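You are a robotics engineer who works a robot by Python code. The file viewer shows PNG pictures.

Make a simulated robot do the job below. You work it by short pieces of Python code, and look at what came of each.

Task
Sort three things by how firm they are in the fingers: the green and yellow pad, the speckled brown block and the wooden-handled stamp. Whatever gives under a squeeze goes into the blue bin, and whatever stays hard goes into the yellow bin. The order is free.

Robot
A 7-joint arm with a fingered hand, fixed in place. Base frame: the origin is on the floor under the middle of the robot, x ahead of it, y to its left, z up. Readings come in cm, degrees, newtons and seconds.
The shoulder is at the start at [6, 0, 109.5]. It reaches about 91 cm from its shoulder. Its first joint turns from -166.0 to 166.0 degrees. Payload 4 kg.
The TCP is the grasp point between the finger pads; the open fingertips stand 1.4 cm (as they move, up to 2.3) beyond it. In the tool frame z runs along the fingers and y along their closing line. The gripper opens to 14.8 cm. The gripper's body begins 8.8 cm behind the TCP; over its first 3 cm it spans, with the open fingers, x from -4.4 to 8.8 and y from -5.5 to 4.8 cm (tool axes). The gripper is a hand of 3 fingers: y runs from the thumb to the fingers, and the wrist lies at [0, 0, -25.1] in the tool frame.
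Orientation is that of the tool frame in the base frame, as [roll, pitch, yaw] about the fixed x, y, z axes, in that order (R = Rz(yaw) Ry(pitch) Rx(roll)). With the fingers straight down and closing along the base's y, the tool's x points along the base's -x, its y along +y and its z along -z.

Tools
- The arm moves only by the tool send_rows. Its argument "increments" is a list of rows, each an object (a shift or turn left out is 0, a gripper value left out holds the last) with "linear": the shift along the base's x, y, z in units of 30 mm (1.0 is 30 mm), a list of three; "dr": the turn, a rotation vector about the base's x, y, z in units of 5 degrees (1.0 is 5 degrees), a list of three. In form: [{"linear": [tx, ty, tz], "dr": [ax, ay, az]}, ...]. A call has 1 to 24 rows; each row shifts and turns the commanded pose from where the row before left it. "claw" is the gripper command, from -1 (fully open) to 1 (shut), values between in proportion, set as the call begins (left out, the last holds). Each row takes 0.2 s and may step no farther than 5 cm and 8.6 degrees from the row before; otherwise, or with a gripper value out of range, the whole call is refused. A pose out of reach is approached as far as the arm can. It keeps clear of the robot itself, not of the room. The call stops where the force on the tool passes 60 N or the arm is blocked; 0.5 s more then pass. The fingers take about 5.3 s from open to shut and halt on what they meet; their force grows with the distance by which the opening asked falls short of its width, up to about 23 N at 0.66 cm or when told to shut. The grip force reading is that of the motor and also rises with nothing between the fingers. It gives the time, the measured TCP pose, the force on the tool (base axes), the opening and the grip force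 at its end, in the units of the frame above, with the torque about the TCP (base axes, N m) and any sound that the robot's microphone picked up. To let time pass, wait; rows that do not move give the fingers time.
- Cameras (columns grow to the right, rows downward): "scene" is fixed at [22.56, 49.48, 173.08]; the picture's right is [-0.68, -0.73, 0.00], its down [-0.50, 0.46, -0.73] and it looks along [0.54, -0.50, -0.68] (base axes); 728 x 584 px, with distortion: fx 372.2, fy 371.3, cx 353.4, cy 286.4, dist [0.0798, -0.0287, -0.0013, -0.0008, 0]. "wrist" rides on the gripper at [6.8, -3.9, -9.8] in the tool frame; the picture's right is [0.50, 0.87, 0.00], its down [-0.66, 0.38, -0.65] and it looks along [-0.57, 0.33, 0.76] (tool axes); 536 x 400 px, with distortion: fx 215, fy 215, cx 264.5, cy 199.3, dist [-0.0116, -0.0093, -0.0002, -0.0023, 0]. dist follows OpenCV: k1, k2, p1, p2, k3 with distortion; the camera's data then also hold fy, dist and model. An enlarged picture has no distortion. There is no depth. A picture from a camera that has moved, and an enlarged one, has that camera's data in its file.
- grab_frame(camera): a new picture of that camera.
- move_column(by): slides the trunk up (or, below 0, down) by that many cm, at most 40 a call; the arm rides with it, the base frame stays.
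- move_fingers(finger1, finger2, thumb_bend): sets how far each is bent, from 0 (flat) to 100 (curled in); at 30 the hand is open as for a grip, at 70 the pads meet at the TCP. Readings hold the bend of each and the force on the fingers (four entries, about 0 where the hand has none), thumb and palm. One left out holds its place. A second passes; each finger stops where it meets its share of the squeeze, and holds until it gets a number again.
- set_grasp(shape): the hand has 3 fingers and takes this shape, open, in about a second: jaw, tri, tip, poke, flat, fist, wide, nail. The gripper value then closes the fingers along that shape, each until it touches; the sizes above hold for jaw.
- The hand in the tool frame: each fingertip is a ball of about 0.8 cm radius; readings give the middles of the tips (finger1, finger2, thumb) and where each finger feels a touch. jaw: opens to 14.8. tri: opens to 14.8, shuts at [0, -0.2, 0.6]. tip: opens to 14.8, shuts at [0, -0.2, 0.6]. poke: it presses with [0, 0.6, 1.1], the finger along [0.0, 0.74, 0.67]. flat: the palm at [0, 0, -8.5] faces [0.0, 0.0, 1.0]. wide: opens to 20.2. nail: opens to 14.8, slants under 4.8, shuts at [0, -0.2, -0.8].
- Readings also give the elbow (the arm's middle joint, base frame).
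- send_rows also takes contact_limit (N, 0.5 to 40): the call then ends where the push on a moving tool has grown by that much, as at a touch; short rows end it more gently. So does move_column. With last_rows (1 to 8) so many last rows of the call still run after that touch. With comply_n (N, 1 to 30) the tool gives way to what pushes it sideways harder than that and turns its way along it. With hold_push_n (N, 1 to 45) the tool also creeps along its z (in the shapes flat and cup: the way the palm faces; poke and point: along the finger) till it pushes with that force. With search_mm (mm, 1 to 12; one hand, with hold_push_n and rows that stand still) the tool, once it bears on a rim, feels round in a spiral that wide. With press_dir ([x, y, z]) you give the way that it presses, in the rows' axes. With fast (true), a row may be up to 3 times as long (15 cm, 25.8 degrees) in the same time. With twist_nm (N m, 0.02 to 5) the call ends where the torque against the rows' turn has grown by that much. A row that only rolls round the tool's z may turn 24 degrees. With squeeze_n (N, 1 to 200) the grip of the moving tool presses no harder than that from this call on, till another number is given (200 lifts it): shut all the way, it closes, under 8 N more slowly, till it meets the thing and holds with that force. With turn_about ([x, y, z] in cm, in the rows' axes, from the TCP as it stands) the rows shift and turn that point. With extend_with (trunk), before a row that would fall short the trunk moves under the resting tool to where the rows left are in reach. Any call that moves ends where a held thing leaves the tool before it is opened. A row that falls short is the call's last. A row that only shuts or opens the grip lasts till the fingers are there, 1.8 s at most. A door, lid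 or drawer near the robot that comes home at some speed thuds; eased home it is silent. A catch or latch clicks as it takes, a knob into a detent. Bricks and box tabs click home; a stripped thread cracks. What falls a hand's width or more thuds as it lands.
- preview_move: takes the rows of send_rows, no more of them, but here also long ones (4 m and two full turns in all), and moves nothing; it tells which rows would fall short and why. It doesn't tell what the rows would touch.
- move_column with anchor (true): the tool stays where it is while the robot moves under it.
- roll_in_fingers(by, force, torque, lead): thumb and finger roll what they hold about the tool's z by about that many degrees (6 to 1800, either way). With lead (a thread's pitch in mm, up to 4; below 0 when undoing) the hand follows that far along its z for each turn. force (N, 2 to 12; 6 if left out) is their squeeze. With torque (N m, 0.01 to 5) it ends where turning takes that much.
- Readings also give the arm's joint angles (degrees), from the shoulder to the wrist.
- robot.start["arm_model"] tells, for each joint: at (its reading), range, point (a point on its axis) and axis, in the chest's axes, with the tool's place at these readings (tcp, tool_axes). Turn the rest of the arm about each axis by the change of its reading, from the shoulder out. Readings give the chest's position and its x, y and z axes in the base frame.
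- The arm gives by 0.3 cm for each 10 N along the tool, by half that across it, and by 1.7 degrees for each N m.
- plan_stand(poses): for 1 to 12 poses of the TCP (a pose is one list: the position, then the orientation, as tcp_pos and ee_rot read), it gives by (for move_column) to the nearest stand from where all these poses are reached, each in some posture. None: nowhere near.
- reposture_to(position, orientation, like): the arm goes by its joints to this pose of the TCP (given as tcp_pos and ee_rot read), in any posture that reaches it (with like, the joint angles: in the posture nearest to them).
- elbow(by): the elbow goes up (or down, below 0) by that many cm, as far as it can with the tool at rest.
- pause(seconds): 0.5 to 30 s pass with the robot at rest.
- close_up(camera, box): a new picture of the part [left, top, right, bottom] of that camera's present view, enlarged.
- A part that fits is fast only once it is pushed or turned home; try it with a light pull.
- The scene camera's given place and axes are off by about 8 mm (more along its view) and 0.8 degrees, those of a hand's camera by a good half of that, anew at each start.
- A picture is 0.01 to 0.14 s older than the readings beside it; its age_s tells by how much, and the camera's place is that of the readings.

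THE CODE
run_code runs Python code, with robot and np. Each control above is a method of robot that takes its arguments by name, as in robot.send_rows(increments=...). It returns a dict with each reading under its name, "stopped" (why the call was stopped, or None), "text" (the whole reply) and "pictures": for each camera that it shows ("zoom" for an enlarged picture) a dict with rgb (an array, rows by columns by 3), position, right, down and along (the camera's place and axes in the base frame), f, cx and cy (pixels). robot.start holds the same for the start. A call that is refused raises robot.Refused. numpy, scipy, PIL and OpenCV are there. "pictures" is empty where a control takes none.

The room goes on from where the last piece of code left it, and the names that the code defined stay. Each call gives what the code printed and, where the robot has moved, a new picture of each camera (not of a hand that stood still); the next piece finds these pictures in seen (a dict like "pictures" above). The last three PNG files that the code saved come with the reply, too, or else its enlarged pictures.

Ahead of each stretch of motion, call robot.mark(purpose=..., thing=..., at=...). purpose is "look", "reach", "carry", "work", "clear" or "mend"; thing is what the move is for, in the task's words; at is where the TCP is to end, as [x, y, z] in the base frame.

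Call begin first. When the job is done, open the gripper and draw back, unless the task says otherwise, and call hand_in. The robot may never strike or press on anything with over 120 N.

Request:
begin()

```text
The code runs in /workdir/runs/start0.
t: 0.0
tcp_pos: [34.42, -19.49, 132.79]
ee_rot: [179.9, 0.0, -180.0]
force: [0.3, 1.5, -0.4]
moment: [-0.02, 0.02, -0.02]
opening: 14.76
gripper_force: 0.0
shape: jaw
bend: [30.0, 30.0, 30.0]
finger forces: [0.0, 0.1, 0.1, 0.1, 0.0, 0.1]
fingertips: [[7.1, 4.06, 0.57], [-7.09, 4.11, 0.65], [0.04, -8.19, 0.61]]
joint angles: [22.1, 3.4, -13.5, 65.6, 0.8, 111.1, -125.2]
elbow: [10.46, -3.03, 143.04]
trunk travel left (down, up): [-53.0, 6.0]
chest position: [-0.07, -0.08, 109.49]
chest axes: [[1.0, 0.0, 0.0], [0.0, 1.0, 0.0], [0.0, 0.0, 1.0]]
at 0 s; pictures: scene, wrist
```

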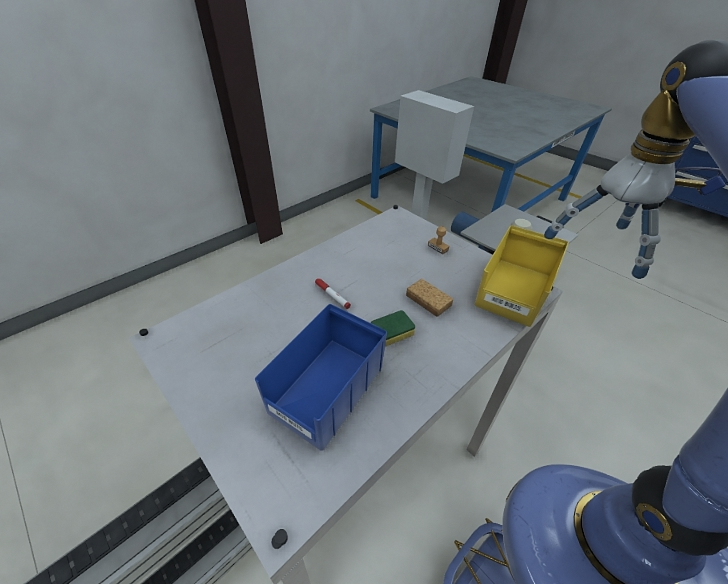

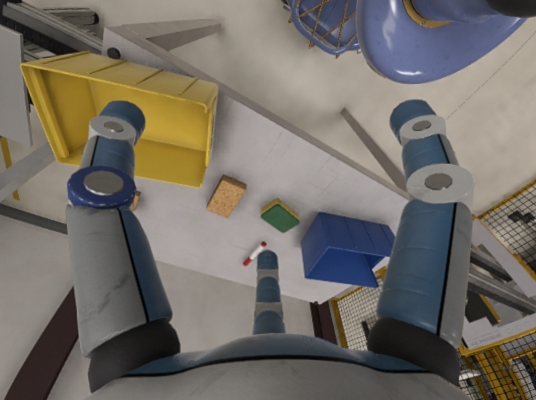

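```python
print({k:v for k,v in robot.start.items() if k not in('pictures','text')})
for c,p in robot.start['pictures'].items(): print(c,{k:v for k,v in p.items() if k!='rgb'})
from PIL import Image
z1=robot.close_up(camera='scene',box=[360,200,580,376])
z2=robot.close_up(camera='scene',box=[235,270,435,460])
z3=robot.close_up(camera='wrist',box=[110,130,330,294])
for z in (z1,z2,z3): print({k:(v if k!='rgb' else v.shape) for k,v in z['pictures']['zoom'].items()})
```

```text
{'stopped': None, 't': 0.0, 'tcp_pos': [34.42, -19.49, 132.79], 'ee_rot': [179.9, 0.0, -180.0], 'force': [0.3, 1.5, -0.4], 'moment': [-0.02, 0.02, -0.02], 'opening': 14.76, 'gripper_force': 0.0, 'shape': 'jaw', 'bend': [30.0, 30.0, 30.0], 'finger forces': [0.0, 0.1, 0.1, 0.1, 0.0, 0.1], 'fingertips': [[7.1, 4.06, 0.57], [-7.09, 4.11, 0.65], [0.04, -8.19, 0.61]], 'joint angles': [22.1, 3.4, -13.5, 65.6, 0.8, 111.1, -125.2], 'elbow': [10.46, -3.03, 143.04], 'trunk travel left (down, up)': [-53.0, 6.0], 'chest position': [-0.07, -0.08, 109.49], 'chest axes': [[1.0, 0.0, 0.0], [0.0, 1.0, 0.0], [0.0, 0.0, 1.0]], 'arm_model': {'at': [22.06, 3.44, -13.48, 65.56, 0.83, 111.08, -125.23], 'range': [[-164.0, 164.0], [-84.0, 118.0], [-147.0, 147.0], [2.0, 147.0], [-164.0, 164.0], [-115.0, 115.0], [-172.0, 172.0]], 'point': [[6.0, 0.0, -16.17], [6.0, 0.0, 0.02], [6.56, -0.23, 10.1], [10.84, -2.88, 33.41], [17.69, -7.65, 40.54], [34.45, -19.48, 48.45], [34.45, -19.48, 41.45]], 'axis': [[0.0, 0.0, -1.0], [0.3756, 0.9268, 0.0], [0.0557, -0.0226, 0.9982], [0.5809, 0.8139, -0.014], [0.7623, -0.5379, 0.3598], [0.5767, 0.817, -0.0005], [-0.0002, -0.0004, -1.0]], 'slides': [False, False, False, False, False, False, False], 'tcp': [34.45, -19.49, 23.38], 'tool_axes': [[-1.0, -0.0002, 0.0002], [-0.0002, 1.0, -0.0004], [-0.0002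, -0.0004, -1.0]]}}
scene {'position': array([ 22.56,  49.48, 173.08]), 'right': array([-0.6788, -0.7344,  0.    ]), 'down': array([-0.4993,  0.4615, -0.7333]), 'along': array([ 0.5385, -0.4978, -0.6799]), 'f': 372.2, 'cx': 353.4, 'cy': 286.4, 'fy': 371.3, 'dist': array([ 0.0798, -0.0287, -0.0013, -0.0008,  0.    ]), 'model': 'radial', 'age_s': 0.054}
wrist {'position': array([ 27.55, -23.41, 142.47]), 'right': array([-0.501 ,  0.8654,  0.0009]), 'down': array([0.6557, 0.3789, 0.653 ]), 'along': array([ 0.5648,  0.3278, -0.7573]), 'f': 215.0, 'cx': 264.5, 'cy': 199.3, 'fy': 215.0, 'dist': array([-0.0116, -0.0093, -0.0002, -0.0023,  0.    ]), 'model': 'radial', 'age_s': 0.055}
{'position': array([ 22.56,  49.48, 173.08]), 'right': array([-0.6788, -0.7344,  0.    ]), 'down': array([-0.4993,  0.4615, -0.7333]), 'along': array([ 0.5385, -0.4978, -0.6799]), 'f': 1230.9, 'cx': -13.1, 'cy': 284.9, 'age_s': 0.054, 'rgb': (581, 728, 3)}
{'position': array([ 22.56,  49.48, 173.08]), 'right': array([-0.6788, -0.7344,  0.    ]), 'down': array([-0.4993,  0.4615, -0.7333]), 'along': array([ 0.5385, -0.4978, -0.6799]), 'f': 1149.8, 'cx': 419.6, 'cy': 50.7, 'age_s': 0.054, 'rgb': (581, 728, 3)}
{'position': array([ 27.55, -23.41, 142.47]), 'right': array([-0.501 ,  0.8654,  0.0009]), 'down': array([0.6557, 0.3789, 0.653 ]), 'along': array([ 0.5648,  0.3278, -0.7573]), 'f': 514.1, 'cx': 375.2, 'cy': 166.8, 'age_s': 0.055, 'rgb': (396, 536, 3)}
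at 0 s; pictures: 002_zoom.png, 003_zoom.png, 004_zoom.png
```

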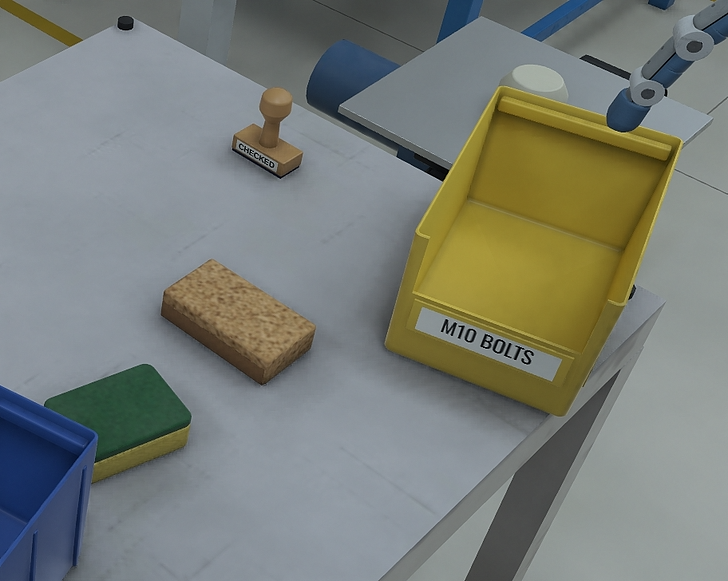

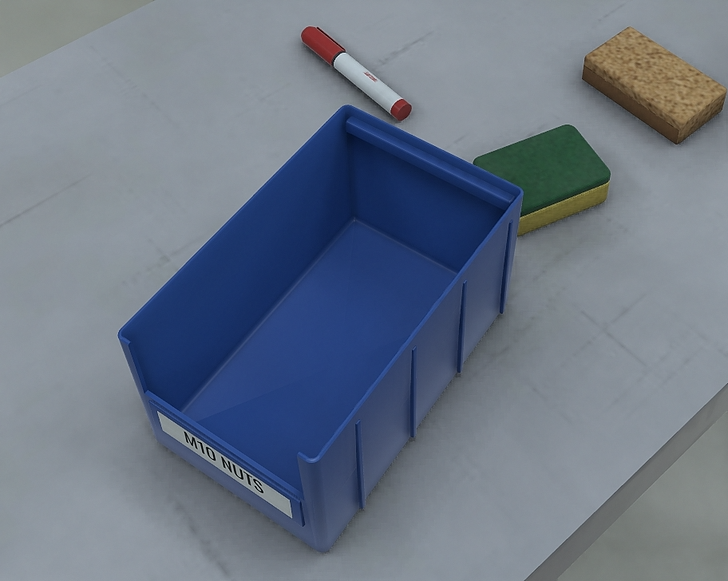

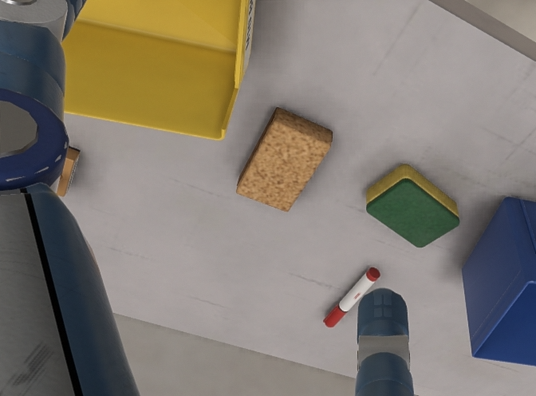

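```python
import cv2
def ray(p,u,v):
    if 'dist' in p:
        K=np.array([[p['f'],0,p['cx']],[0,p.get('fy',p['f']),p['cy']],[0,0,1]])
        x,y=cv2.undistortPoints(np.array([[[u,v]]],float),K,np.array(p['dist']))[0,0]
    else:
        x,y=(u-p['cx'])/p['f'],(v-p['cy'])/p['f']
    d=x*np.array(p['right'])+y*np.array(p['down'])+np.array(p['along'])
    return np.array(p['position']),d/np.linalg.norm(d)
def tri(*obs):
    A=np.zeros((3,3));b=np.zeros(3);rs=[ray(*o) for o in obs]
    for o,d in rs:
        M=np.eye(3)-np.outer(d,d);A+=M;b+=M@o
    X=np.linalg.solve(A,b)
    return X.round(2),[round(float(np.linalg.norm(np.cross(X-o,d))),2) for o,d in rs]
def onz(p,u,v,z):
    o,d=ray(p,u,v);return (o+d*(z-o[2])/d[2]).round(2)
def proj(p,X):
    d=np.array(X,float)-p['position'];x,y,z=d@p['right'],d@p['down'],d@p['along']
    if 'dist' in p:
        K=np.array([[p['f'],0,p['cx']],[0,p.get('fy',p['f']),p['cy']],[0,0,1]])
        return cv2.projectPoints(np.array([[x,y,z]]),np.zeros(3),np.zeros(3),K,np.array(p['dist']))[0][0,0]
    return np.array([p['cx']+p['f']*x/z,p['cy']+p['f']*y/z])
def zoom(c,b): return robot.close_up(camera=c,box=b)['pictures']['zoom']
Z1,Z2,Z3=[z['pictures']['zoom'] for z in (z1,z2,z3)]
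S1=zoom('scene',[355,262,475,358])
W1=zoom('wrist',[200,165,305,243])
S2=zoom('scene',[398,205,478,269])
```

```text
at 0 s; pictures: 005_zoom.png, 006_zoom.png, 007_zoom.png
```

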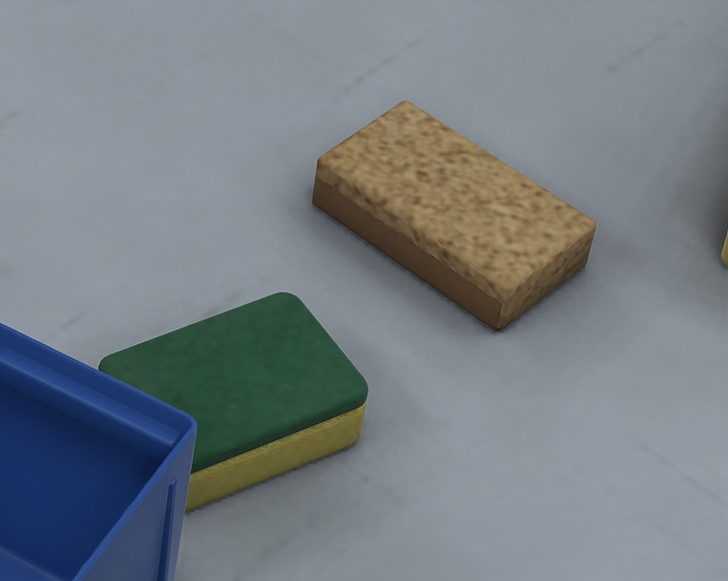

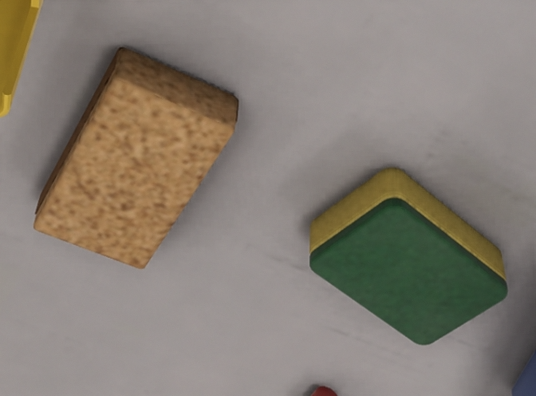

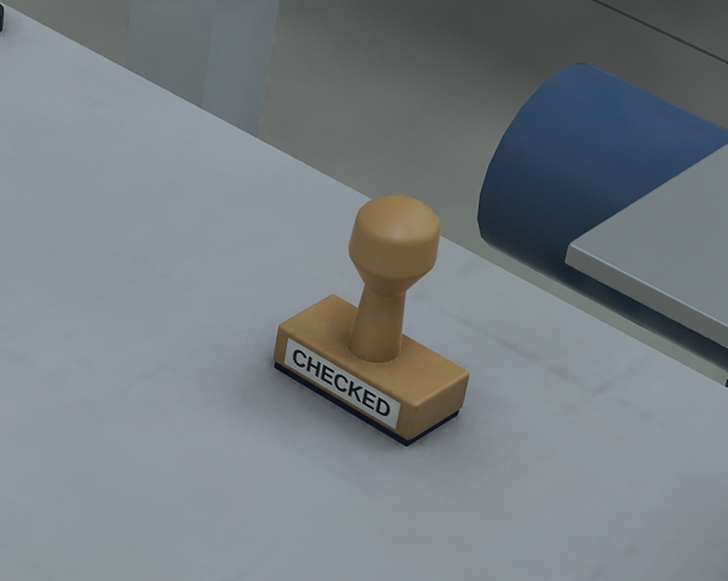

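```python
for n,s,w in [('b--',(596,224),(117,76)),('b-+',(503,296),(235,126)),('b++',(317,162),(143,268)),('b+-',(406,99),(34,227)),('bot-+',(499,331),(238,97)),('bot--',(586,265),(121,47)),
  ('p1',(286,292),(310,263)),('p2',(368,390),(395,199)),('p3',(100,363),(424,345)),('pbot',(359,441),(391,167))]:
    print(n,tri((S1,*s),(W1,*w)))
print('pen',tri((Z2,402,110),(Z3,374,273)),tri((Z2,308,34),(Z3,328,323)))
sc=robot.start['pictures']['scene'];wr=robot.start['pictures']['wrist']
W2=zoom('wrist',[270,180,430,300])
W3=zoom('wrist',[10,20,250,200])
```

```text
b-- (array([ 56.14, -17.42, 103.66]), [0.08, 0.08])
b-+ (array([ 56.52, -11.52, 103.02]), [0.07, 0.07])
b++ (array([ 67.03, -11.53, 103.42]), [0.08, 0.08])
b+- (array([ 66.78, -17.44, 103.77]), [0.13, 0.13])
bot-+ (array([ 56.39, -11.56, 100.93]), [0.1, 0.1])
bot-- (array([ 56.26, -17.49, 101.12]), [0.21, 0.21])
p1 (array([ 62.44,  -4.35, 103.52]), [0.15, 0.15])
p2 (array([ 56.64,  -2.86, 103.34]), [0.1, 0.1])
p3 (array([ 64.97,   4.25, 103.45]), [0.17, 0.17])
pbot (array([ 56.73,  -2.72, 100.47]), [0.13, 0.13])
pen (array([ 74.48,   3.41, 101.27]), [0.35, 0.35]) (array([ 87.6 ,   3.35, 101.43]), [0.34, 0.34])
at 0 s; pictures: 008_zoom.png, 009_zoom.png
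```

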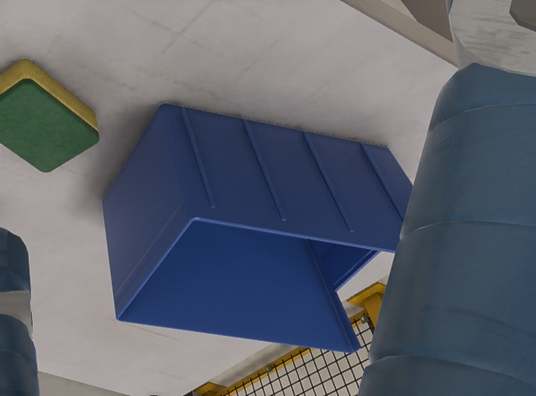

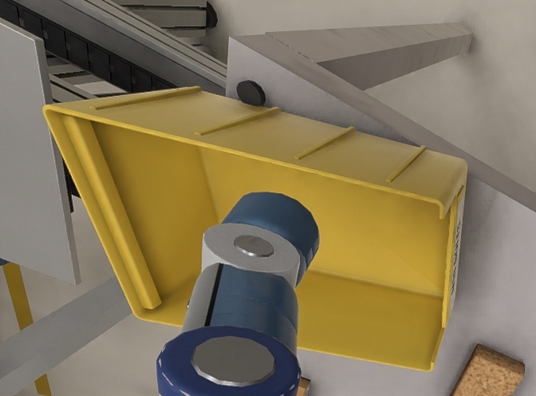

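```python
print('blue back -x',tri((Z2,522,191),(W2,192,218)))
print('blue back +x',tri((Z2,346,105),(W2,116,320)))
print('blue front +x',tri((Z2,120,335),(W2,355,352)))
for n,uv in dict(a=(522,191),b=(346,105),c=(120,335),d=(313,460)).items(): print(n,onz(Z2,*uv,112.5))
print('blue base',onz(Z2,322,552,100.5),onz(Z2,158,444,100.5),onz(W2,163,103,100.5),onz(W2,104,203,100.5),onz(W2,388,148,100.5))
print('yel back -x',tri((Z1,682,139),(W3,45,106)))
print('yel back +x',tri((Z1,500,87),(W3,138,319)))
print('yel front +x',tri((Z1,417,233),(W3,432,369)))
print('yel front -x',tri((Z1,624,304),(W3,444,203)))
print('yel base',onz(Z1,386,348,100.6),onz(Z1,564,416,100.6))
for z in (100.3,100.8):
  print('stamp',[onz(S2,*uv,z) for uv in [(274,367),(407,446),(459,413)]])
  print('stamp top',[onz(S2,*uv,z+2.3) for uv in [(278,325),(414,405),(469,372),(334,294)]])
W4=zoom('wrist',[105,170,185,230])
```

```text
blue back -x (array([ 55.33,   9.57, 112.41]), [0.12, 0.12])
blue back +x (array([ 69.43,  13.36, 112.57]), [0.34, 0.34])
blue front +x (array([ 63.84,  36.03, 112.2 ]), [0.47, 0.47])
a [ 55.4    9.57 112.5 ]
b [ 69.9   13.11 112.5 ]
c [ 64.2   35.95 112.5 ]
d [ 49.84  32.39 112.5 ]
blue base [ 50.04  32.47 100.5 ] [ 63.28  36.   100.5 ] [ 55.21   9.89 100.5 ] [ 68.54  13.62 100.5 ] [ 49.53  30.87 100.5 ]
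yel back -x (array([ 43.59, -44.56, 115.63]), [0.27, 0.27])
yel back +x (array([ 57.48, -41.81, 114.68]), [0.02, 0.02])
yel front +x (array([ 52.17, -21.58, 113.49]), [0.01, 0.01])
yel front -x (array([ 38.36, -25.27, 113.93]), [0.44, 0.44])
yel base [ 52.14 -22.47 100.6 ] [ 38.54 -26.34 100.6 ]
stamp [array([ 78.17, -34.84, 100.3 ]), array([ 72.1 , -34.63, 100.3 ]), array([ 72.02, -37.5 , 100.3 ])]
stamp top [array([ 77.88, -34.22, 102.6 ]), array([ 71.78, -33.99, 102.6 ]), array([ 71.64, -36.91, 102.6 ]), array([ 77.72, -37.16, 102.6 ])]
stamp [array([ 77.78, -34.26, 100.8 ]), array([ 71.76, -34.06, 100.8 ]), array([ 71.68, -36.91, 100.8 ])]
stamp top [array([ 77.49, -33.63, 103.1 ]), array([ 71.43, -33.4 , 103.1 ]), array([ 71.29, -36.3 , 103.1 ]), array([ 77.32, -36.54, 103.1 ])]
at 0 s; pictures: 010_zoom.png
```

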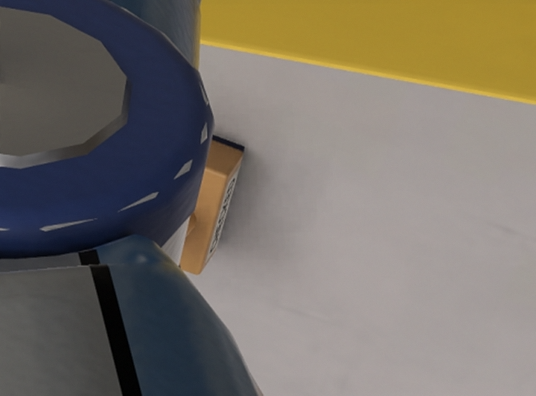

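```python
from scipy.spatial.transform import Rotation as Ro, Slerp
print(tri((S2,407,446),(W4,245,147)),tri((S2,278,325),(W4,200,274)))
R0=Ro.from_matrix(np.diag([-1.,1,-1]))
def ori(rot,tilt=0,az=0):
    a=np.radians(az); ax=np.array([np.sin(a),-np.cos(a),0])
    return Ro.from_rotvec(ax*np.radians(tilt))*Ro.from_euler('z',rot,degrees=True)*R0
def eul(R): return [float(x) for x in R.as_euler('xyz',degrees=True).round(2)]
print(ori(-57,36,-27).as_matrix().round(2))
P={'block':[61.6,-13,103.5]+eul(ori(0)),'blockup':[61,-13,119]+eul(ori(0)),'yel':[48,-33,119]+eul(ori(-76)),'yeld':[48,-33,104]+eul(ori(-76)),
'pad':[62.6,0.2,103.5]+eul(ori(-106)),'padup':[62,2,118]+eul(ori(-106)),'blue':[59,22,118]+eul(ori(-76)),'stamp36':[74.2,-35,108.3]+eul(ori(-57,36,-27)),'stamp40':[74.2,-35,108.3]+eul(ori(-57,40,-27)),'stamp32':[74.2,-35,108.3]+eul(ori(-57,32,-27)),'styel':[48,-34,108.7]+eul(ori(-105,36,-75))}
for k,v in P.items(): print(k,robot.plan_stand(poses=[v])['text'])
print(robot.plan_stand(poses=[v for k,v in P.items() if k!='stamp32'])['text'])
H=zoom('scene',[530,110,728,290])
```

```text
(array([ 71.05, -32.89, 101.76]), [0.05, 0.05]) (array([ 76.97, -32.96, 103.44]), [0.21, 0.21])
[[-0.4   0.75  0.52]
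 [ 0.76  0.59 -0.27]
 [-0.51  0.29 -0.81]]
block by: 0.0
blockup by: None
yel by: None
yeld by: 0.0
pad by: 0.0
padup by: None
blue by: None
stamp36 by: None
stamp40 by: None
stamp32 by: None
styel by: 0.0
by: None
at 0 s; pictures: scene, wrist, 023_zoom.png
```

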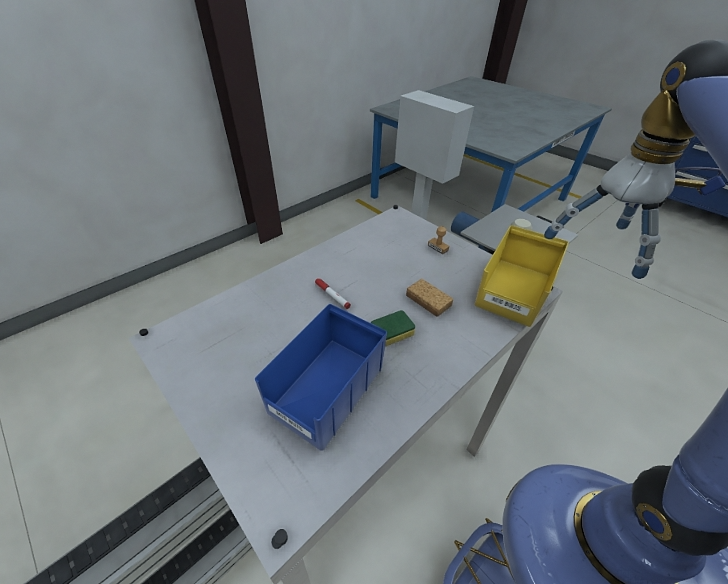

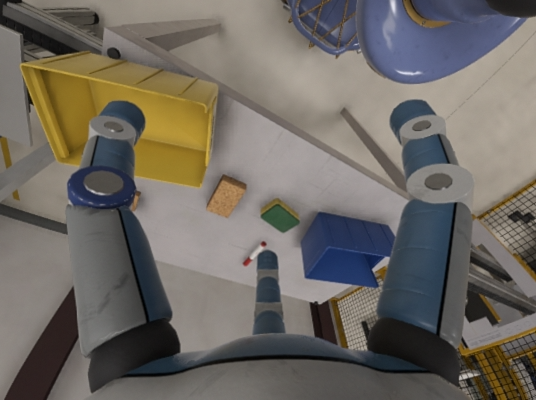

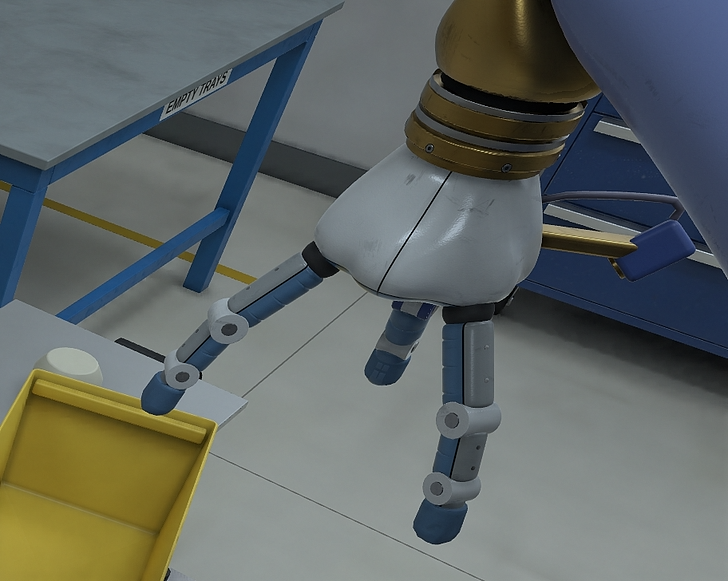

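```python
cur=dict(robot.start)
def pose(r=None):
    r=r or cur
    return np.array(r['tcp_pos'],float),Ro.from_euler('xyz',r['ee_rot'],degrees=True)
def rows_from(ps,start=None):
    p,R=start or pose();out=[]
    for q,Q in ps:
        q=np.array(q,float)
        out.append({'linear':[float(x) for x in (q-p)/3],'dr':[float(x) for x in np.degrees((Q*R.inv()).as_rotvec())/5]})
        p,R=q,Q
    return out
def prev(ps): return robot.preview_move(increments=rows_from(ps))['text']
for k in ['blockup','yel','padup','blue','stamp40']:
    v=P[k];print(k,prev([(v[:3],Ro.from_euler('xyz',v[3:],degrees=True))]))
for t in (42,45,48,52,56,60):
    print(t,robot.plan_stand(poses=[[73.8,-34.5,108.5]+eul(ori(-57,t,-27))])['text'],prev([([73.8,-34.5,108.5],ori(-57,t,-27))]))
```

```text
blockup every row is in reach
fingertips at the last pose, as now bent (base frame): [[53.9, -8.9, 118.4], [68.1, -8.9, 118.4], [61.0, -21.2, 118.5]]
yel every row is in reach
fingertips at the last pose, as now bent (base frame): [[50.3, -25.1, 118.4], [53.7, -38.9, 118.4], [40.1, -35.0, 118.5]]
padup every row is in reach
fingertips at the last pose, as now bent (base frame): [[67.9, 7.7, 117.4], [64.0, -5.9, 117.4], [54.1, 4.3, 117.5]]
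blue every row is in reach
fingertips at the last pose, as now bent (base frame): [[61.3, 29.9, 117.4], [64.7, 16.1, 117.4], [51.1, 20.0, 117.5]]
stamp40 every row is in reach
fingertips at the last pose, as now bent (base frame): [[75.0, -27.4, 105.2], [80.2, -38.0, 113.1], [68.5, -40.1, 105.3]]
42 by: 0.0 every row is in reach
fingertips at the last pose, as now bent (base frame): [[74.7, -27.0, 105.3], [79.6, -37.4, 113.6], [68.2, -39.6, 105.4]]
45 by: 0.0 every row is in reach
fingertips at the last pose, as now bent (base frame): [[74.8, -27.0, 105.2], [79.4, -37.3, 113.9], [68.4, -39.7, 105.2]]
48 by: 0.0 every row is in reach
fingertips at the last pose, as now bent (base frame): [[75.0, -27.1, 105.1], [79.1, -37.2, 114.2], [68.5, -39.8, 105.1]]
52 by: 0.0 every row is in reach
fingertips at the last pose, as now bent (base frame): [[75.2, -27.2, 104.9], [78.8, -37.0, 114.6], [68.8, -39.9, 104.9]]
56 by: 0.0 every row is in reach
fingertips at the last pose, as now bent (base frame): [[75.5, -27.4, 104.8], [78.4, -36.8, 115.0], [69.0, -40.0, 104.8]]
60 by: 0.0 every row is in reach
fingertips at the last pose, as now bent (base frame): [[75.7, -27.5, 104.7], [78.0, -36.6, 115.3], [69.2, -40.1, 104.7]]
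at 0 s; pictures: scene, wrist
```

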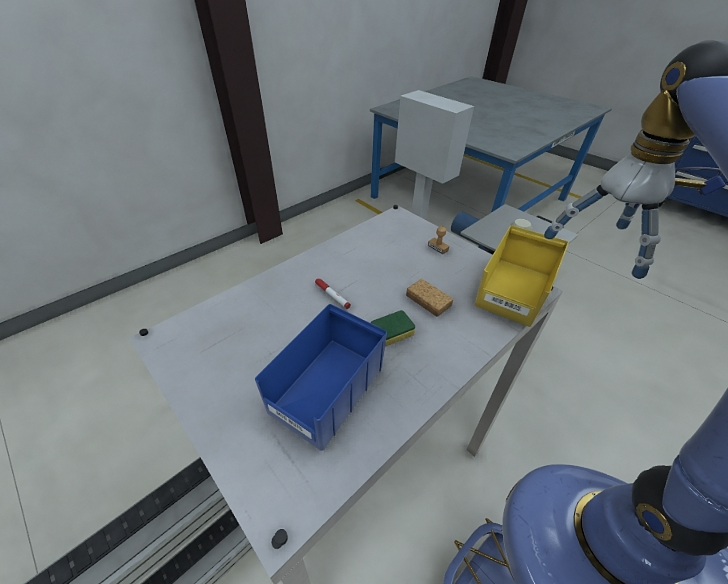

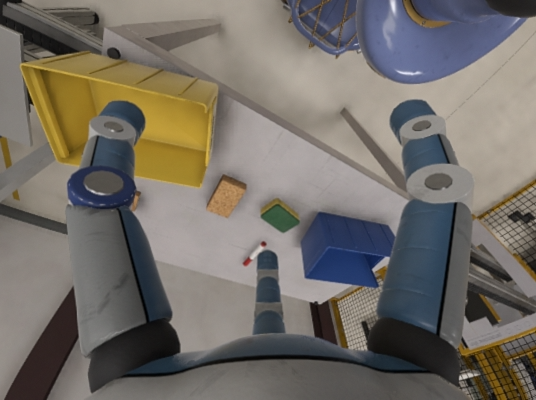

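```python
from math import comb
def curve(ctrl,R1,start=None,step=3.2,astep=6.5,rspan=(0,1),n=None):
    p0,Ra=start or pose()
    C=np.array([p0]+[np.array(c,float) for c in ctrl]);m=len(C)-1
    t=np.linspace(0,1,400)
    B=sum(comb(m,i)*((1-t)**(m-i)*t**i)[:,None]*C[i] for i in range(m+1))
    s=np.r_[0,np.cumsum(np.linalg.norm(np.diff(B,axis=0),axis=1))]+t*1e-6
    sl=Slerp([0,1],Ro.concatenate([Ra,R1]))
    for N in ([n] if n else range(2,60)):
        u=np.arange(1,N+1)/N; u=0.5*u+0.5*(3*u*u-2*u**3)
        ps=[(np.array([np.interp(x*s[-1],s,B[:,k]) for k in range(3)]),sl(float(np.clip((x-rspan[0])/(rspan[1]-rspan[0]),0,1)))) for x in u]
        rw=rows_from(ps,(p0,Ra))
        if max(np.linalg.norm(r['linear'])*3 for r in rw)<=step and max(np.linalg.norm(r['dr'])*5 for r in rw)<=astep: break
    return ps
def show(r):
    print({k:r.get(k) for k in ['stopped','t','tcp_pos','ee_rot','force','opening','gripper_force','bend','finger forces','fingertips','joint angles','trunk travel left (down, up)']})
def upd(r,full=False):
    global cur
    cur=r
    print(r['text']) if full else show(r)
    return r
def go(ps,full=False,**kw): return upd(robot.send_rows(increments=rows_from(ps),**kw),full)
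def claw(op): return float(1-2*op/14.8)
ps=curve([[59,-13,124],[61.5,-12.9,110.5]],ori(0))
print(len(ps),prev(ps))
robot.mark(purpose='reach',thing='speckled brown block',at=[61.5,-12.9,103.8])
r=go(ps,claw=claw(12.5),full=True)
```

```text
15 every row is in reach
fingertips at the last pose, as now bent (base frame): [[54.4, -8.8, 109.9], [68.6, -8.8, 109.9], [61.5, -21.1, 110.0]]
t: 3.5
tcp_pos: [61.38, -12.83, 110.57]
ee_rot: [179.9, -0.1, -180.0]
force: [-0.2, 0.5, 0.0]
moment: [-0.03, 0.0, -0.04]
opening: 12.29
gripper_force: 0.2
shape: jaw
bend: [36.0, 36.0, 37.0]
finger forces: [0.1, 0.0, 0.0, 0.0, 0.0, 0.0]
fingertips: [[6.08, 3.51, 0.64], [-6.11, 3.56, 0.6], [0.05, -7.1, 0.65]]
joint angles: [10.4, 40.2, -5.6, 51.4, 3.6, 88.6, -104.8]
elbow: [30.17, -4.79, 132.95]
joints allow a turn about the tool's z of: [300.0, -70.0]
trunk travel left (down, up): [-53.0, 6.0]
chest position: [-0.06, -0.07, 109.49]
chest axes: [[1.0, 0.0, -0.0001], [0.0, 1.0, -0.0001], [0.0001, 0.0001, 1.0]]
at 4 s; pictures: scene, wrist
```

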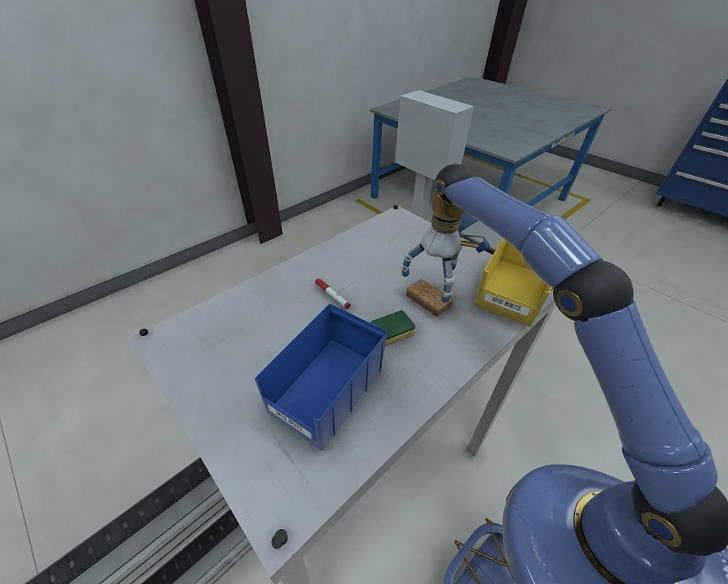

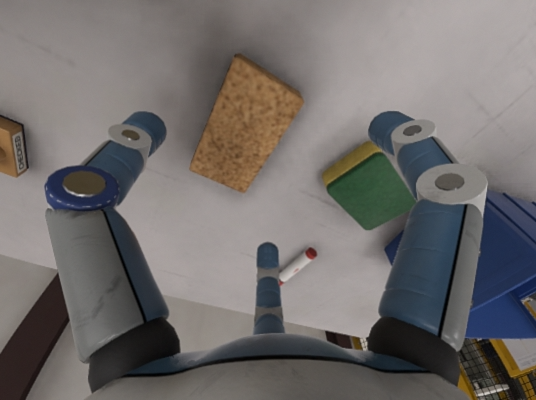

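```python
wrB=seen['wrist'];scB=seen['scene'];rB=r
B1=zoom('wrist',[140,40,360,204])
B2=zoom('wrist',[260,120,480,290])
B3=zoom('wrist',[0,100,120,190])
```

```text
at 4 s; pictures: 046_zoom.png, 047_zoom.png, 048_zoom.png
```

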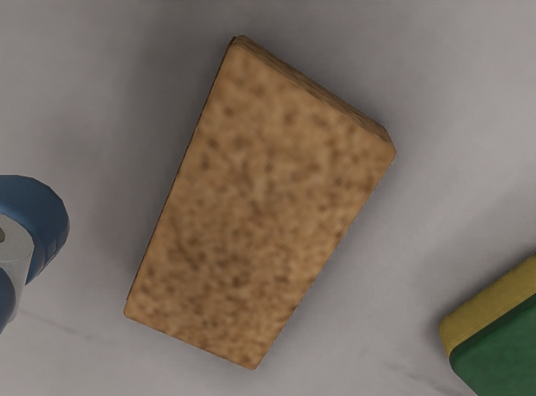

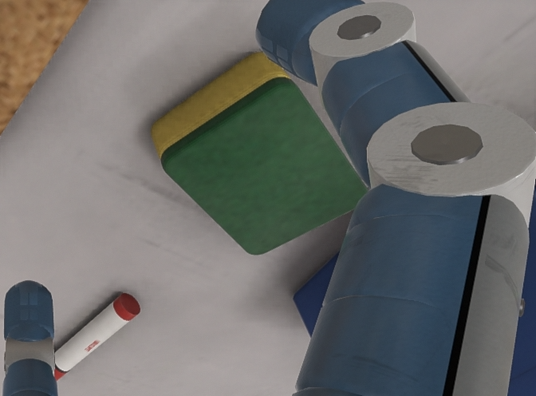

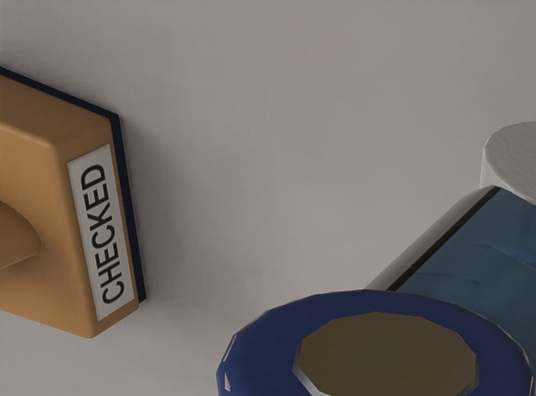

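```python
def tips(r):
    p,R=pose(r);return p+R.apply(np.array(r['fingertips']))
HB=zoom('scene',[385,220,505,316])
print([proj(HB,t).round(1) for t in tips(rB)],proj(HB,wrB['position']))
print([proj(H,t).round(1) for t in tips(robot.start)],proj(H,wr['position']))
print([proj(wrB,t).round(1) for t in tips(rB)])
```

```text
[array([340.5, 472.1]), array([110.6, 325.2]), array([379.5, 285.5])] [516.33809314 199.49755877]
[array([394.9, 521.6]), array([130. , 403.9]), array([346.5, 372.9])] [554.43905903 286.16844173]
[array([384.7, 130.2]), array([263.1, 255.9]), array([137.5, 127.2])]
at 4 s; pictures: 049_zoom.png
```

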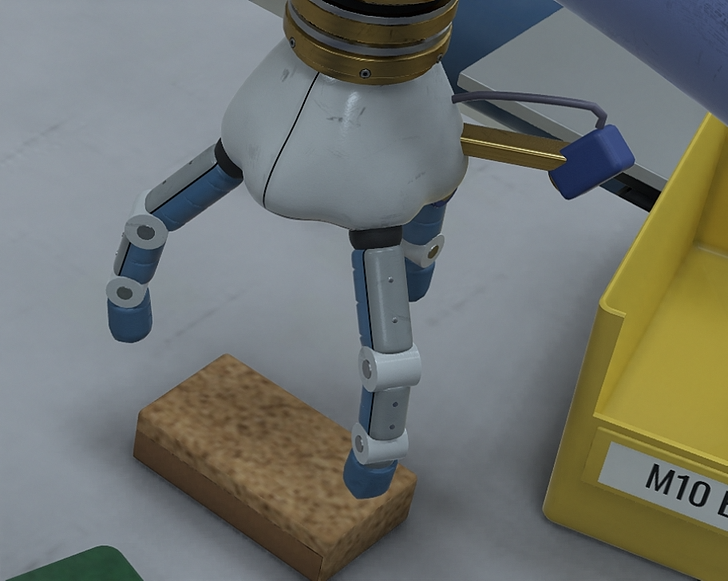

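```python
from scipy.optimize import least_squares
def corr(p,x):
    A=np.c_[p['right'],p['down'],p['along']]
    A2=A@Ro.from_rotvec(np.radians(x[3:6])).as_matrix()
    q=dict(p);q['position']=p['position']+A@x[:3];q['right'],q['down'],q['along']=A2.T
    return q
known=[]
for t,uv in zip(tips(rB),[(368,478),(130,324),(413,284)]): known.append(('s',HB,t,uv,4))
for t,uv in zip(tips(robot.start),[(438,521),(160,398),(385,367)]): known.append(('s',H,t,uv,4))
for t,uv in zip(tips(rB),[(388,130),(267.5,254),(147,130)]): known.append(('w',wrB,t,uv,2.5))
for t,uv in zip(tips(robot.start),[(412,120),(267,260),(124,121)]): known.append(('w',wr,t,uv,2.5))
obs={
'b--':[('s',S1,(596,224),3),('w',W1,(117,76),3),('w',B1,(233,42),3)],
'b-+':[('s',S1,(503,296),4),('w',W1,(235,126),3),('w',B1,(396,153),3)],
'b++':[('s',S1,(317,162),3),('w',W1,(143,268),2),('w',B1,(256,370),2)],
'b+-':[('s',S1,(406,99),3),('w',W1,(34,227),2),('w',B1,(124,315),2)],
'Tb-+':[('s',S1,(499,331),3),('w',W1,(238,97),3),('w',B1,(386,128),3)],
'Tb--':[('s',S1,(586,265),3),('w',W1,(121,47),3),('w',B1,(241,34),3)],
'p1':[('s',S1,(286,293),6),('w',W1,(311,263),4),('w',B2,(163,162),4)],
'p2':[('s',S1,(366,388),6),('w',W1,(395,202),4),('w',B2,(285,79),4)],
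'p3':[('s',S1,(101,363),6),('w',W1,(424,344),4),('w',B2,(255,254),4)],
'pen':[('s',Z2,(402,110),3),('w',Z3,(374,273),2),('w',B2,(128,306),3)],
'Ts-+':[('s',S2,(407,446),3),('w',W4,(245,147),3),('w',B3,(119,115),3)],
'Ts++':[('s',S2,(274,367),3),('w',B3,(146,299),3)],
's++':[('s',S2,(278,325),3),('w',W4,(200,274),3),('w',B3,(91,338),3)],
's-+':[('s',S2,(414,405),3),('w',B3,(54,145),4)],
'blue--':[('s',Z2,(522,191),3),('w',W2,(192,218),3)],
'blue+-':[('s',Z2,(346,105),3),('w',W2,(116,320),3)],
'blue++':[('s',Z2,(120,335),4),('w',W2,(357,352),4)],
'Tblue+-':[('w',W2,(104,203),3),('w',B2,(293,297),3)],
'y--':[('s',Z1,(682,139),3),('w',W3,(45,106),3)],
'y+-':[('s',Z1,(500,87),3),('w',W3,(138,319),3)],
'y++':[('s',Z1,(417,233),3),('w',W3,(432,369),3)],
'y-+':[('s',Z1,(624,304),4),('w',W3,(444,203),4)],
'bolt':[('w',W3,(251,93),3),('s',Z1,(630,288),8)],
}
def BA():
    global XS,XW,PT,ZT
    names=list(obs)
    X0=np.concatenate([np.zeros(12),[101]]+[tri(*[(p,*uv) for c,p,uv,s in obs[n]])[0] for n in names])
    def res(x):
        cs={'s':x[:6],'w':x[6:12]}
        o=[x[:6]/np.array([.6,.6,1,.6,.6,.6]),x[6:12]/np.array([.35,.35,.5,.35,.35,.35])]
        for c,p,t,uv,s in known:o.append((proj(corr(p,cs[c]),t)-uv)/s)
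        for i,n in enumerate(names):
            X=x[13+3*i:16+3*i]
            for c,p,uv,s in obs[n]:o.append((proj(corr(p,cs[c]),X)-uv)/s)
            if n[0]=='T':o.append([(X[2]-x[12])/0.1])
        return np.concatenate(o)
    s=least_squares(res,X0,loss='soft_l1');x=s.x
    sd=np.sqrt(np.diag(np.linalg.inv(s.jac.T@s.jac)))
    XS,XW,ZT=x[:6],x[6:12],x[12];PT={n:x[13+3*i:16+3*i] for i,n in enumerate(names)}
    print('cost',s.cost,XS.round(2),XW.round(2),'table',ZT.round(2),sd[12].round(2))
    for i,n in enumerate(names):print(n,PT[n].round(2),sd[13+3*i:16+3*i].round(2))
BA()
```

```text
cost 10.628625749157084 [ 0.36  0.31  1.89  0.02 -0.65 -0.51] [-0.32  0.03 -0.31 -0.23 -0.05  0.39] table 99.89 0.17
b-- [ 57.51 -17.57 102.46] [0.1  0.1  0.21]
b-+ [ 57.69 -11.45 102.12] [0.11 0.11 0.21]
b++ [ 68.34 -11.47 102.51] [0.16 0.1  0.2 ]
b+- [ 68.33 -17.54 102.59] [0.17 0.1  0.22]
Tb-+ [ 57.57 -11.58  99.91] [0.11 0.12 0.17]
Tb-- [ 57.6  -17.57  99.91] [0.1  0.11 0.18]
p1 [ 63.47  -4.18 102.76] [0.2  0.18 0.28]
p2 [ 57.66  -2.67 102.74] [0.15 0.2  0.27]
p3 [ 65.83   4.4  102.93] [0.21 0.21 0.26]
pen [ 75.47   3.58 100.71] [0.26 0.21 0.28]
Ts-+ [ 73.3  -33.69  99.86] [0.19 0.16 0.18]
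Ts++ [ 79.23 -33.79  99.9 ] [0.24 0.18 0.19]
s++ [ 79.38 -33.82 101.59] [0.23 0.17 0.21]
s-+ [ 73.24 -33.58 101.66] [0.35 0.36 0.39]
blue-- [ 55.98   9.84 112.25] [0.23 0.21 0.28]
blue+- [ 70.07  13.56 112.37] [0.31 0.23 0.31]
blue++ [ 63.92  35.88 112.6 ] [0.36 0.31 0.41]
Tblue+- [69.76 14.05 99.89] [0.32 0.38 0.19]
y-- [ 46.05 -47.96 112.18] [0.31 0.43 0.48]
y+- [ 60.18 -43.94 112.2 ] [0.38 0.38 0.44]
y++ [ 53.7  -21.85 112.19] [0.25 0.26 0.33]
y-+ [ 39.61 -25.74 112.42] [0.23 0.27 0.41]
bolt [ 43.68 -42.61 100.89] [0.51 0.62 1.2 ]
at 4 s; pictures: none, as the robot has not moved
```

```python
robot.mark(purpose='reach',thing='speckled brown block',at=[63.0,-13.0,102.0])
r=go(curve([[63.0,-13.0,107],[63.0,-13.0,102.0]],ori(0),step=2),contact_limit=8)
still=lambda n:[{'linear':[0,0,0]} for _ in range(n)]
if not r['stopped']:
    robot.mark(purpose='work',thing='speckled brown block',at=[63.0,-13.0,102.0])
    r=upd(robot.send_rows(increments=still(2),claw=1,squeeze_n=3),True)
```

```text
{'stopped': None, 't': 7.5, 'tcp_pos': [62.97, -13.0, 101.87], 'ee_rot': [179.9, 0.0, -180.0], 'force': [0.2, 0.5, 0.2], 'opening': 12.29, 'gripper_force': 0.2, 'bend': [36.0, 36.0, 37.0], 'finger forces': [0.0, 0.1, 0.0, 0.0, 0.1, 0.0], 'fingertips': [[6.08, 3.51, 0.64], [-6.11, 3.56, 0.6], [0.05, -7.1, 0.65]], 'joint angles': [10.4, 44.6, -4.9, 58.8, 3.5, 76.8, -104.7], 'trunk travel left (down, up)': [-53.0, 6.0]}
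t: 10.3
tcp_pos: [62.98, -13.01, 101.87]
ee_rot: [179.9, 0.0, -180.0]
force: [0.3, -0.4, -0.2]
mean force: [0.16, 0.09, 0.13]
moment: [0.04, 0.0, 0.01]
opening: 7.94
gripper_force: 3.3
shape: jaw
bend: [51.0, 52.0, 46.0]
finger forces: [1.4, 1.7, 0.1, 0.0, 3.0, 0.0]
fingertips: [[3.72, 2.14, 0.46], [-3.56, 2.24, 0.49], [-0.1, -5.33, 0.63]]
touch: [[3.73, 1.55, 0.5], [-3.57, 1.56, 0.54], [-0.07, -4.72, 0.69]]
joint angles: [10.4, 44.6, -4.9, 58.8, 3.5, 76.8, -104.7]
elbow: [31.83, -4.91, 130.68]
joints allow a turn about the tool's z of: [300.0, -80.0]
trunk travel left (down, up): [-53.0, 6.0]
chest position: [-0.05, -0.08, 109.49]
chest axes: [[1.0, 0.0, -0.0001], [0.0, 1.0, 0.0], [0.0001, 0.0, 1.0]]
at 10 s; pictures: scene, wrist
```

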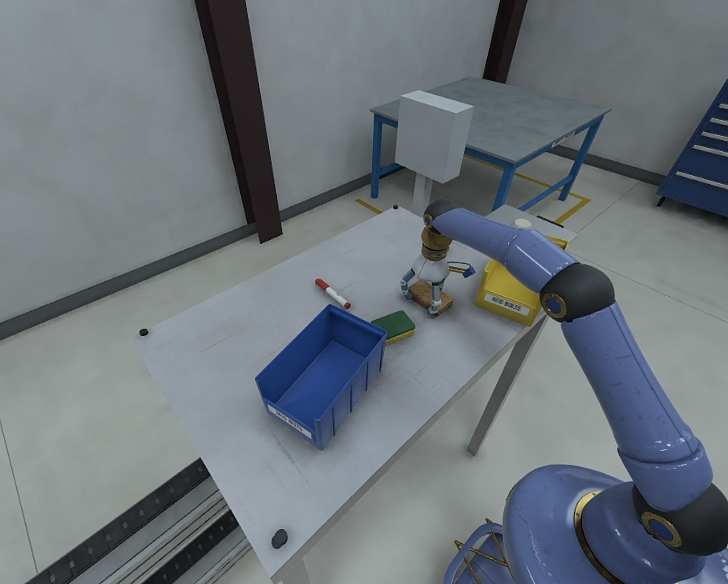

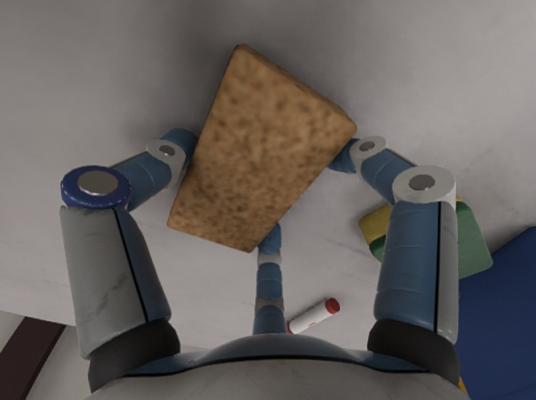

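```python
def gap(r):
    t=np.array(r['fingertips']);return round((t[0,1]+t[1,1])/2-t[2,1]-1.6,2)
rb3=r;wrC=seen['wrist']
C1=zoom('wrist',[340,170,520,305])
C0=zoom('wrist',[110,35,410,260])
r=upd(robot.send_rows(increments=still(5),claw=1,squeeze_n=16),True)
print(gap(rb3),gap(r))
C2=zoom('wrist',[110,35,410,260])
```

```text
t: 11.4
tcp_pos: [62.99, -13.0, 101.89]
ee_rot: [179.9, 0.0, -180.0]
force: [-0.3, 1.0, 1.0]
mean force: [0.04, -0.01, 0.73]
moment: [-0.05, 0.01, -0.02]
opening: 6.98
gripper_force: 15.7
shape: jaw
bend: [59.0, 59.0, 46.0]
finger forces: [8.6, 10.5, 0.0, 0.1, 19.3, 0.0]
fingertips: [[2.3, 1.85, 0.39], [-2.32, 1.94, 0.4], [-0.04, -5.25, 0.58]]
touch: [[2.31, 1.42, 0.71], [-2.31, 1.48, 0.38], [-0.03, -4.82, 0.59]]
joint angles: [10.4, 44.5, -4.9, 58.8, 3.5, 76.8, -104.7]
elbow: [31.83, -4.91, 130.68]
joints allow a turn about the tool's z of: [300.0, -80.0]
trunk travel left (down, up): [-53.0, 6.0]
chest position: [-0.06, -0.08, 109.49]
chest axes: [[1.0, 0.0, -0.0001], [0.0, 1.0, 0.0], [0.0001, 0.0, 1.0]]
5.92 5.54
at 11 s; pictures: scene, wrist, 053_zoom.png, 054_zoom.png, 056_zoom.png
```

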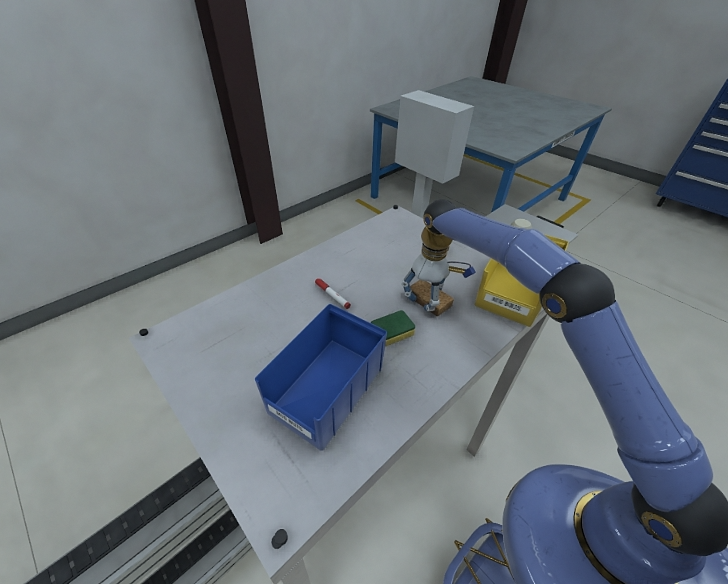

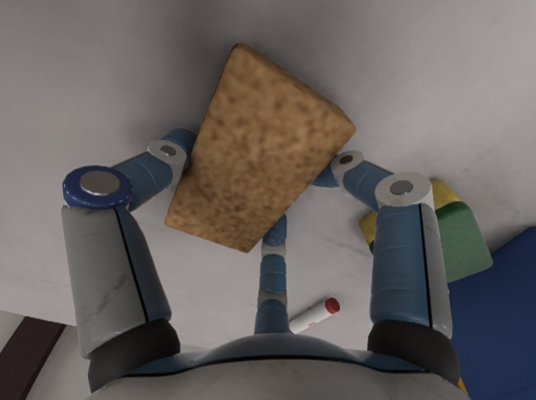

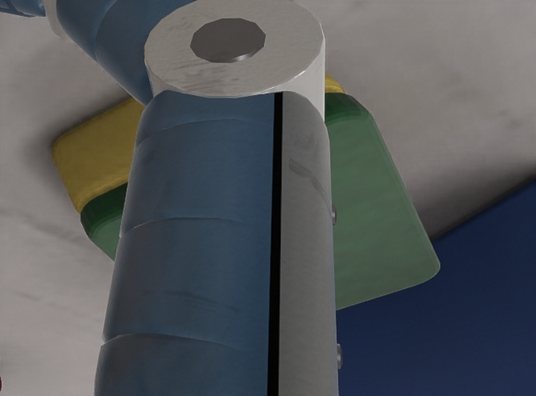

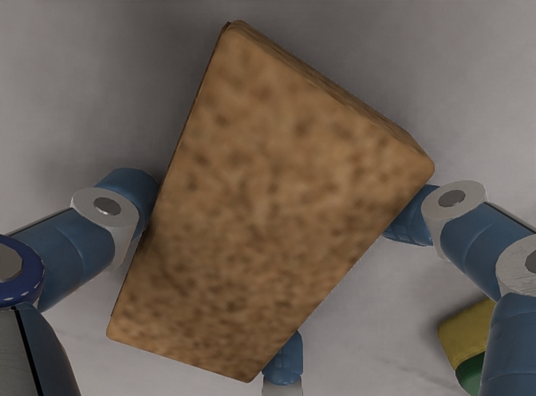

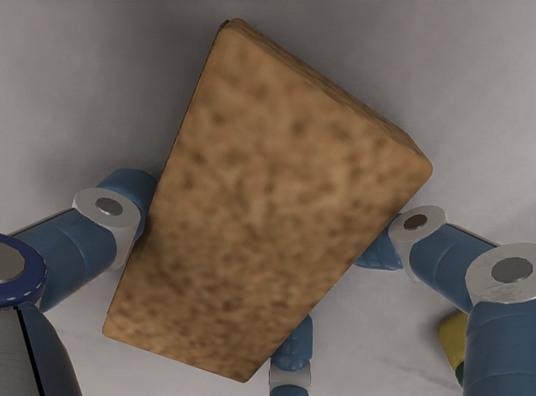

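```python
rb16=r
r=upd(robot.pause(seconds=0.8),True)
print(gap(r))
C3=zoom('wrist',[110,35,410,260])
C4=zoom('scene',[385,262,475,334])
```

```text
t: 12.2
tcp_pos: [62.99, -13.0, 101.88]
ee_rot: [179.9, 0.0, -180.0]
force: [0.5, -0.2, 0.7]
mean force: [0.34, 0.18, 0.58]
moment: [0.02, -0.02, -0.01]
opening: 6.82
gripper_force: 15.8
shape: jaw
bend: [61.0, 61.0, 46.0]
finger forces: [9.7, 10.1, 0.0, 0.0, 20.0, 0.0]
fingertips: [[1.91, 2.0, 0.21], [-1.85, 1.99, 0.22], [-0.04, -5.25, 0.58]]
touch: [[1.96, 1.37, 0.27], [-1.94, 1.46, 0.38], [-0.06, -4.65, 0.61]]
joint angles: [10.4, 44.5, -4.9, 58.8, 3.5, 76.8, -104.7]
elbow: [31.83, -4.91, 130.68]
trunk travel left (down, up): [-53.0, 6.0]
chest position: [-0.06, -0.08, 109.49]
chest axes: [[1.0, 0.0, -0.0001], [0.0, 1.0, 0.0], [0.0001, 0.0, 1.0]]
5.64
at 12 s; pictures: scene, wrist, 059_zoom.png, 060_zoom.png
```

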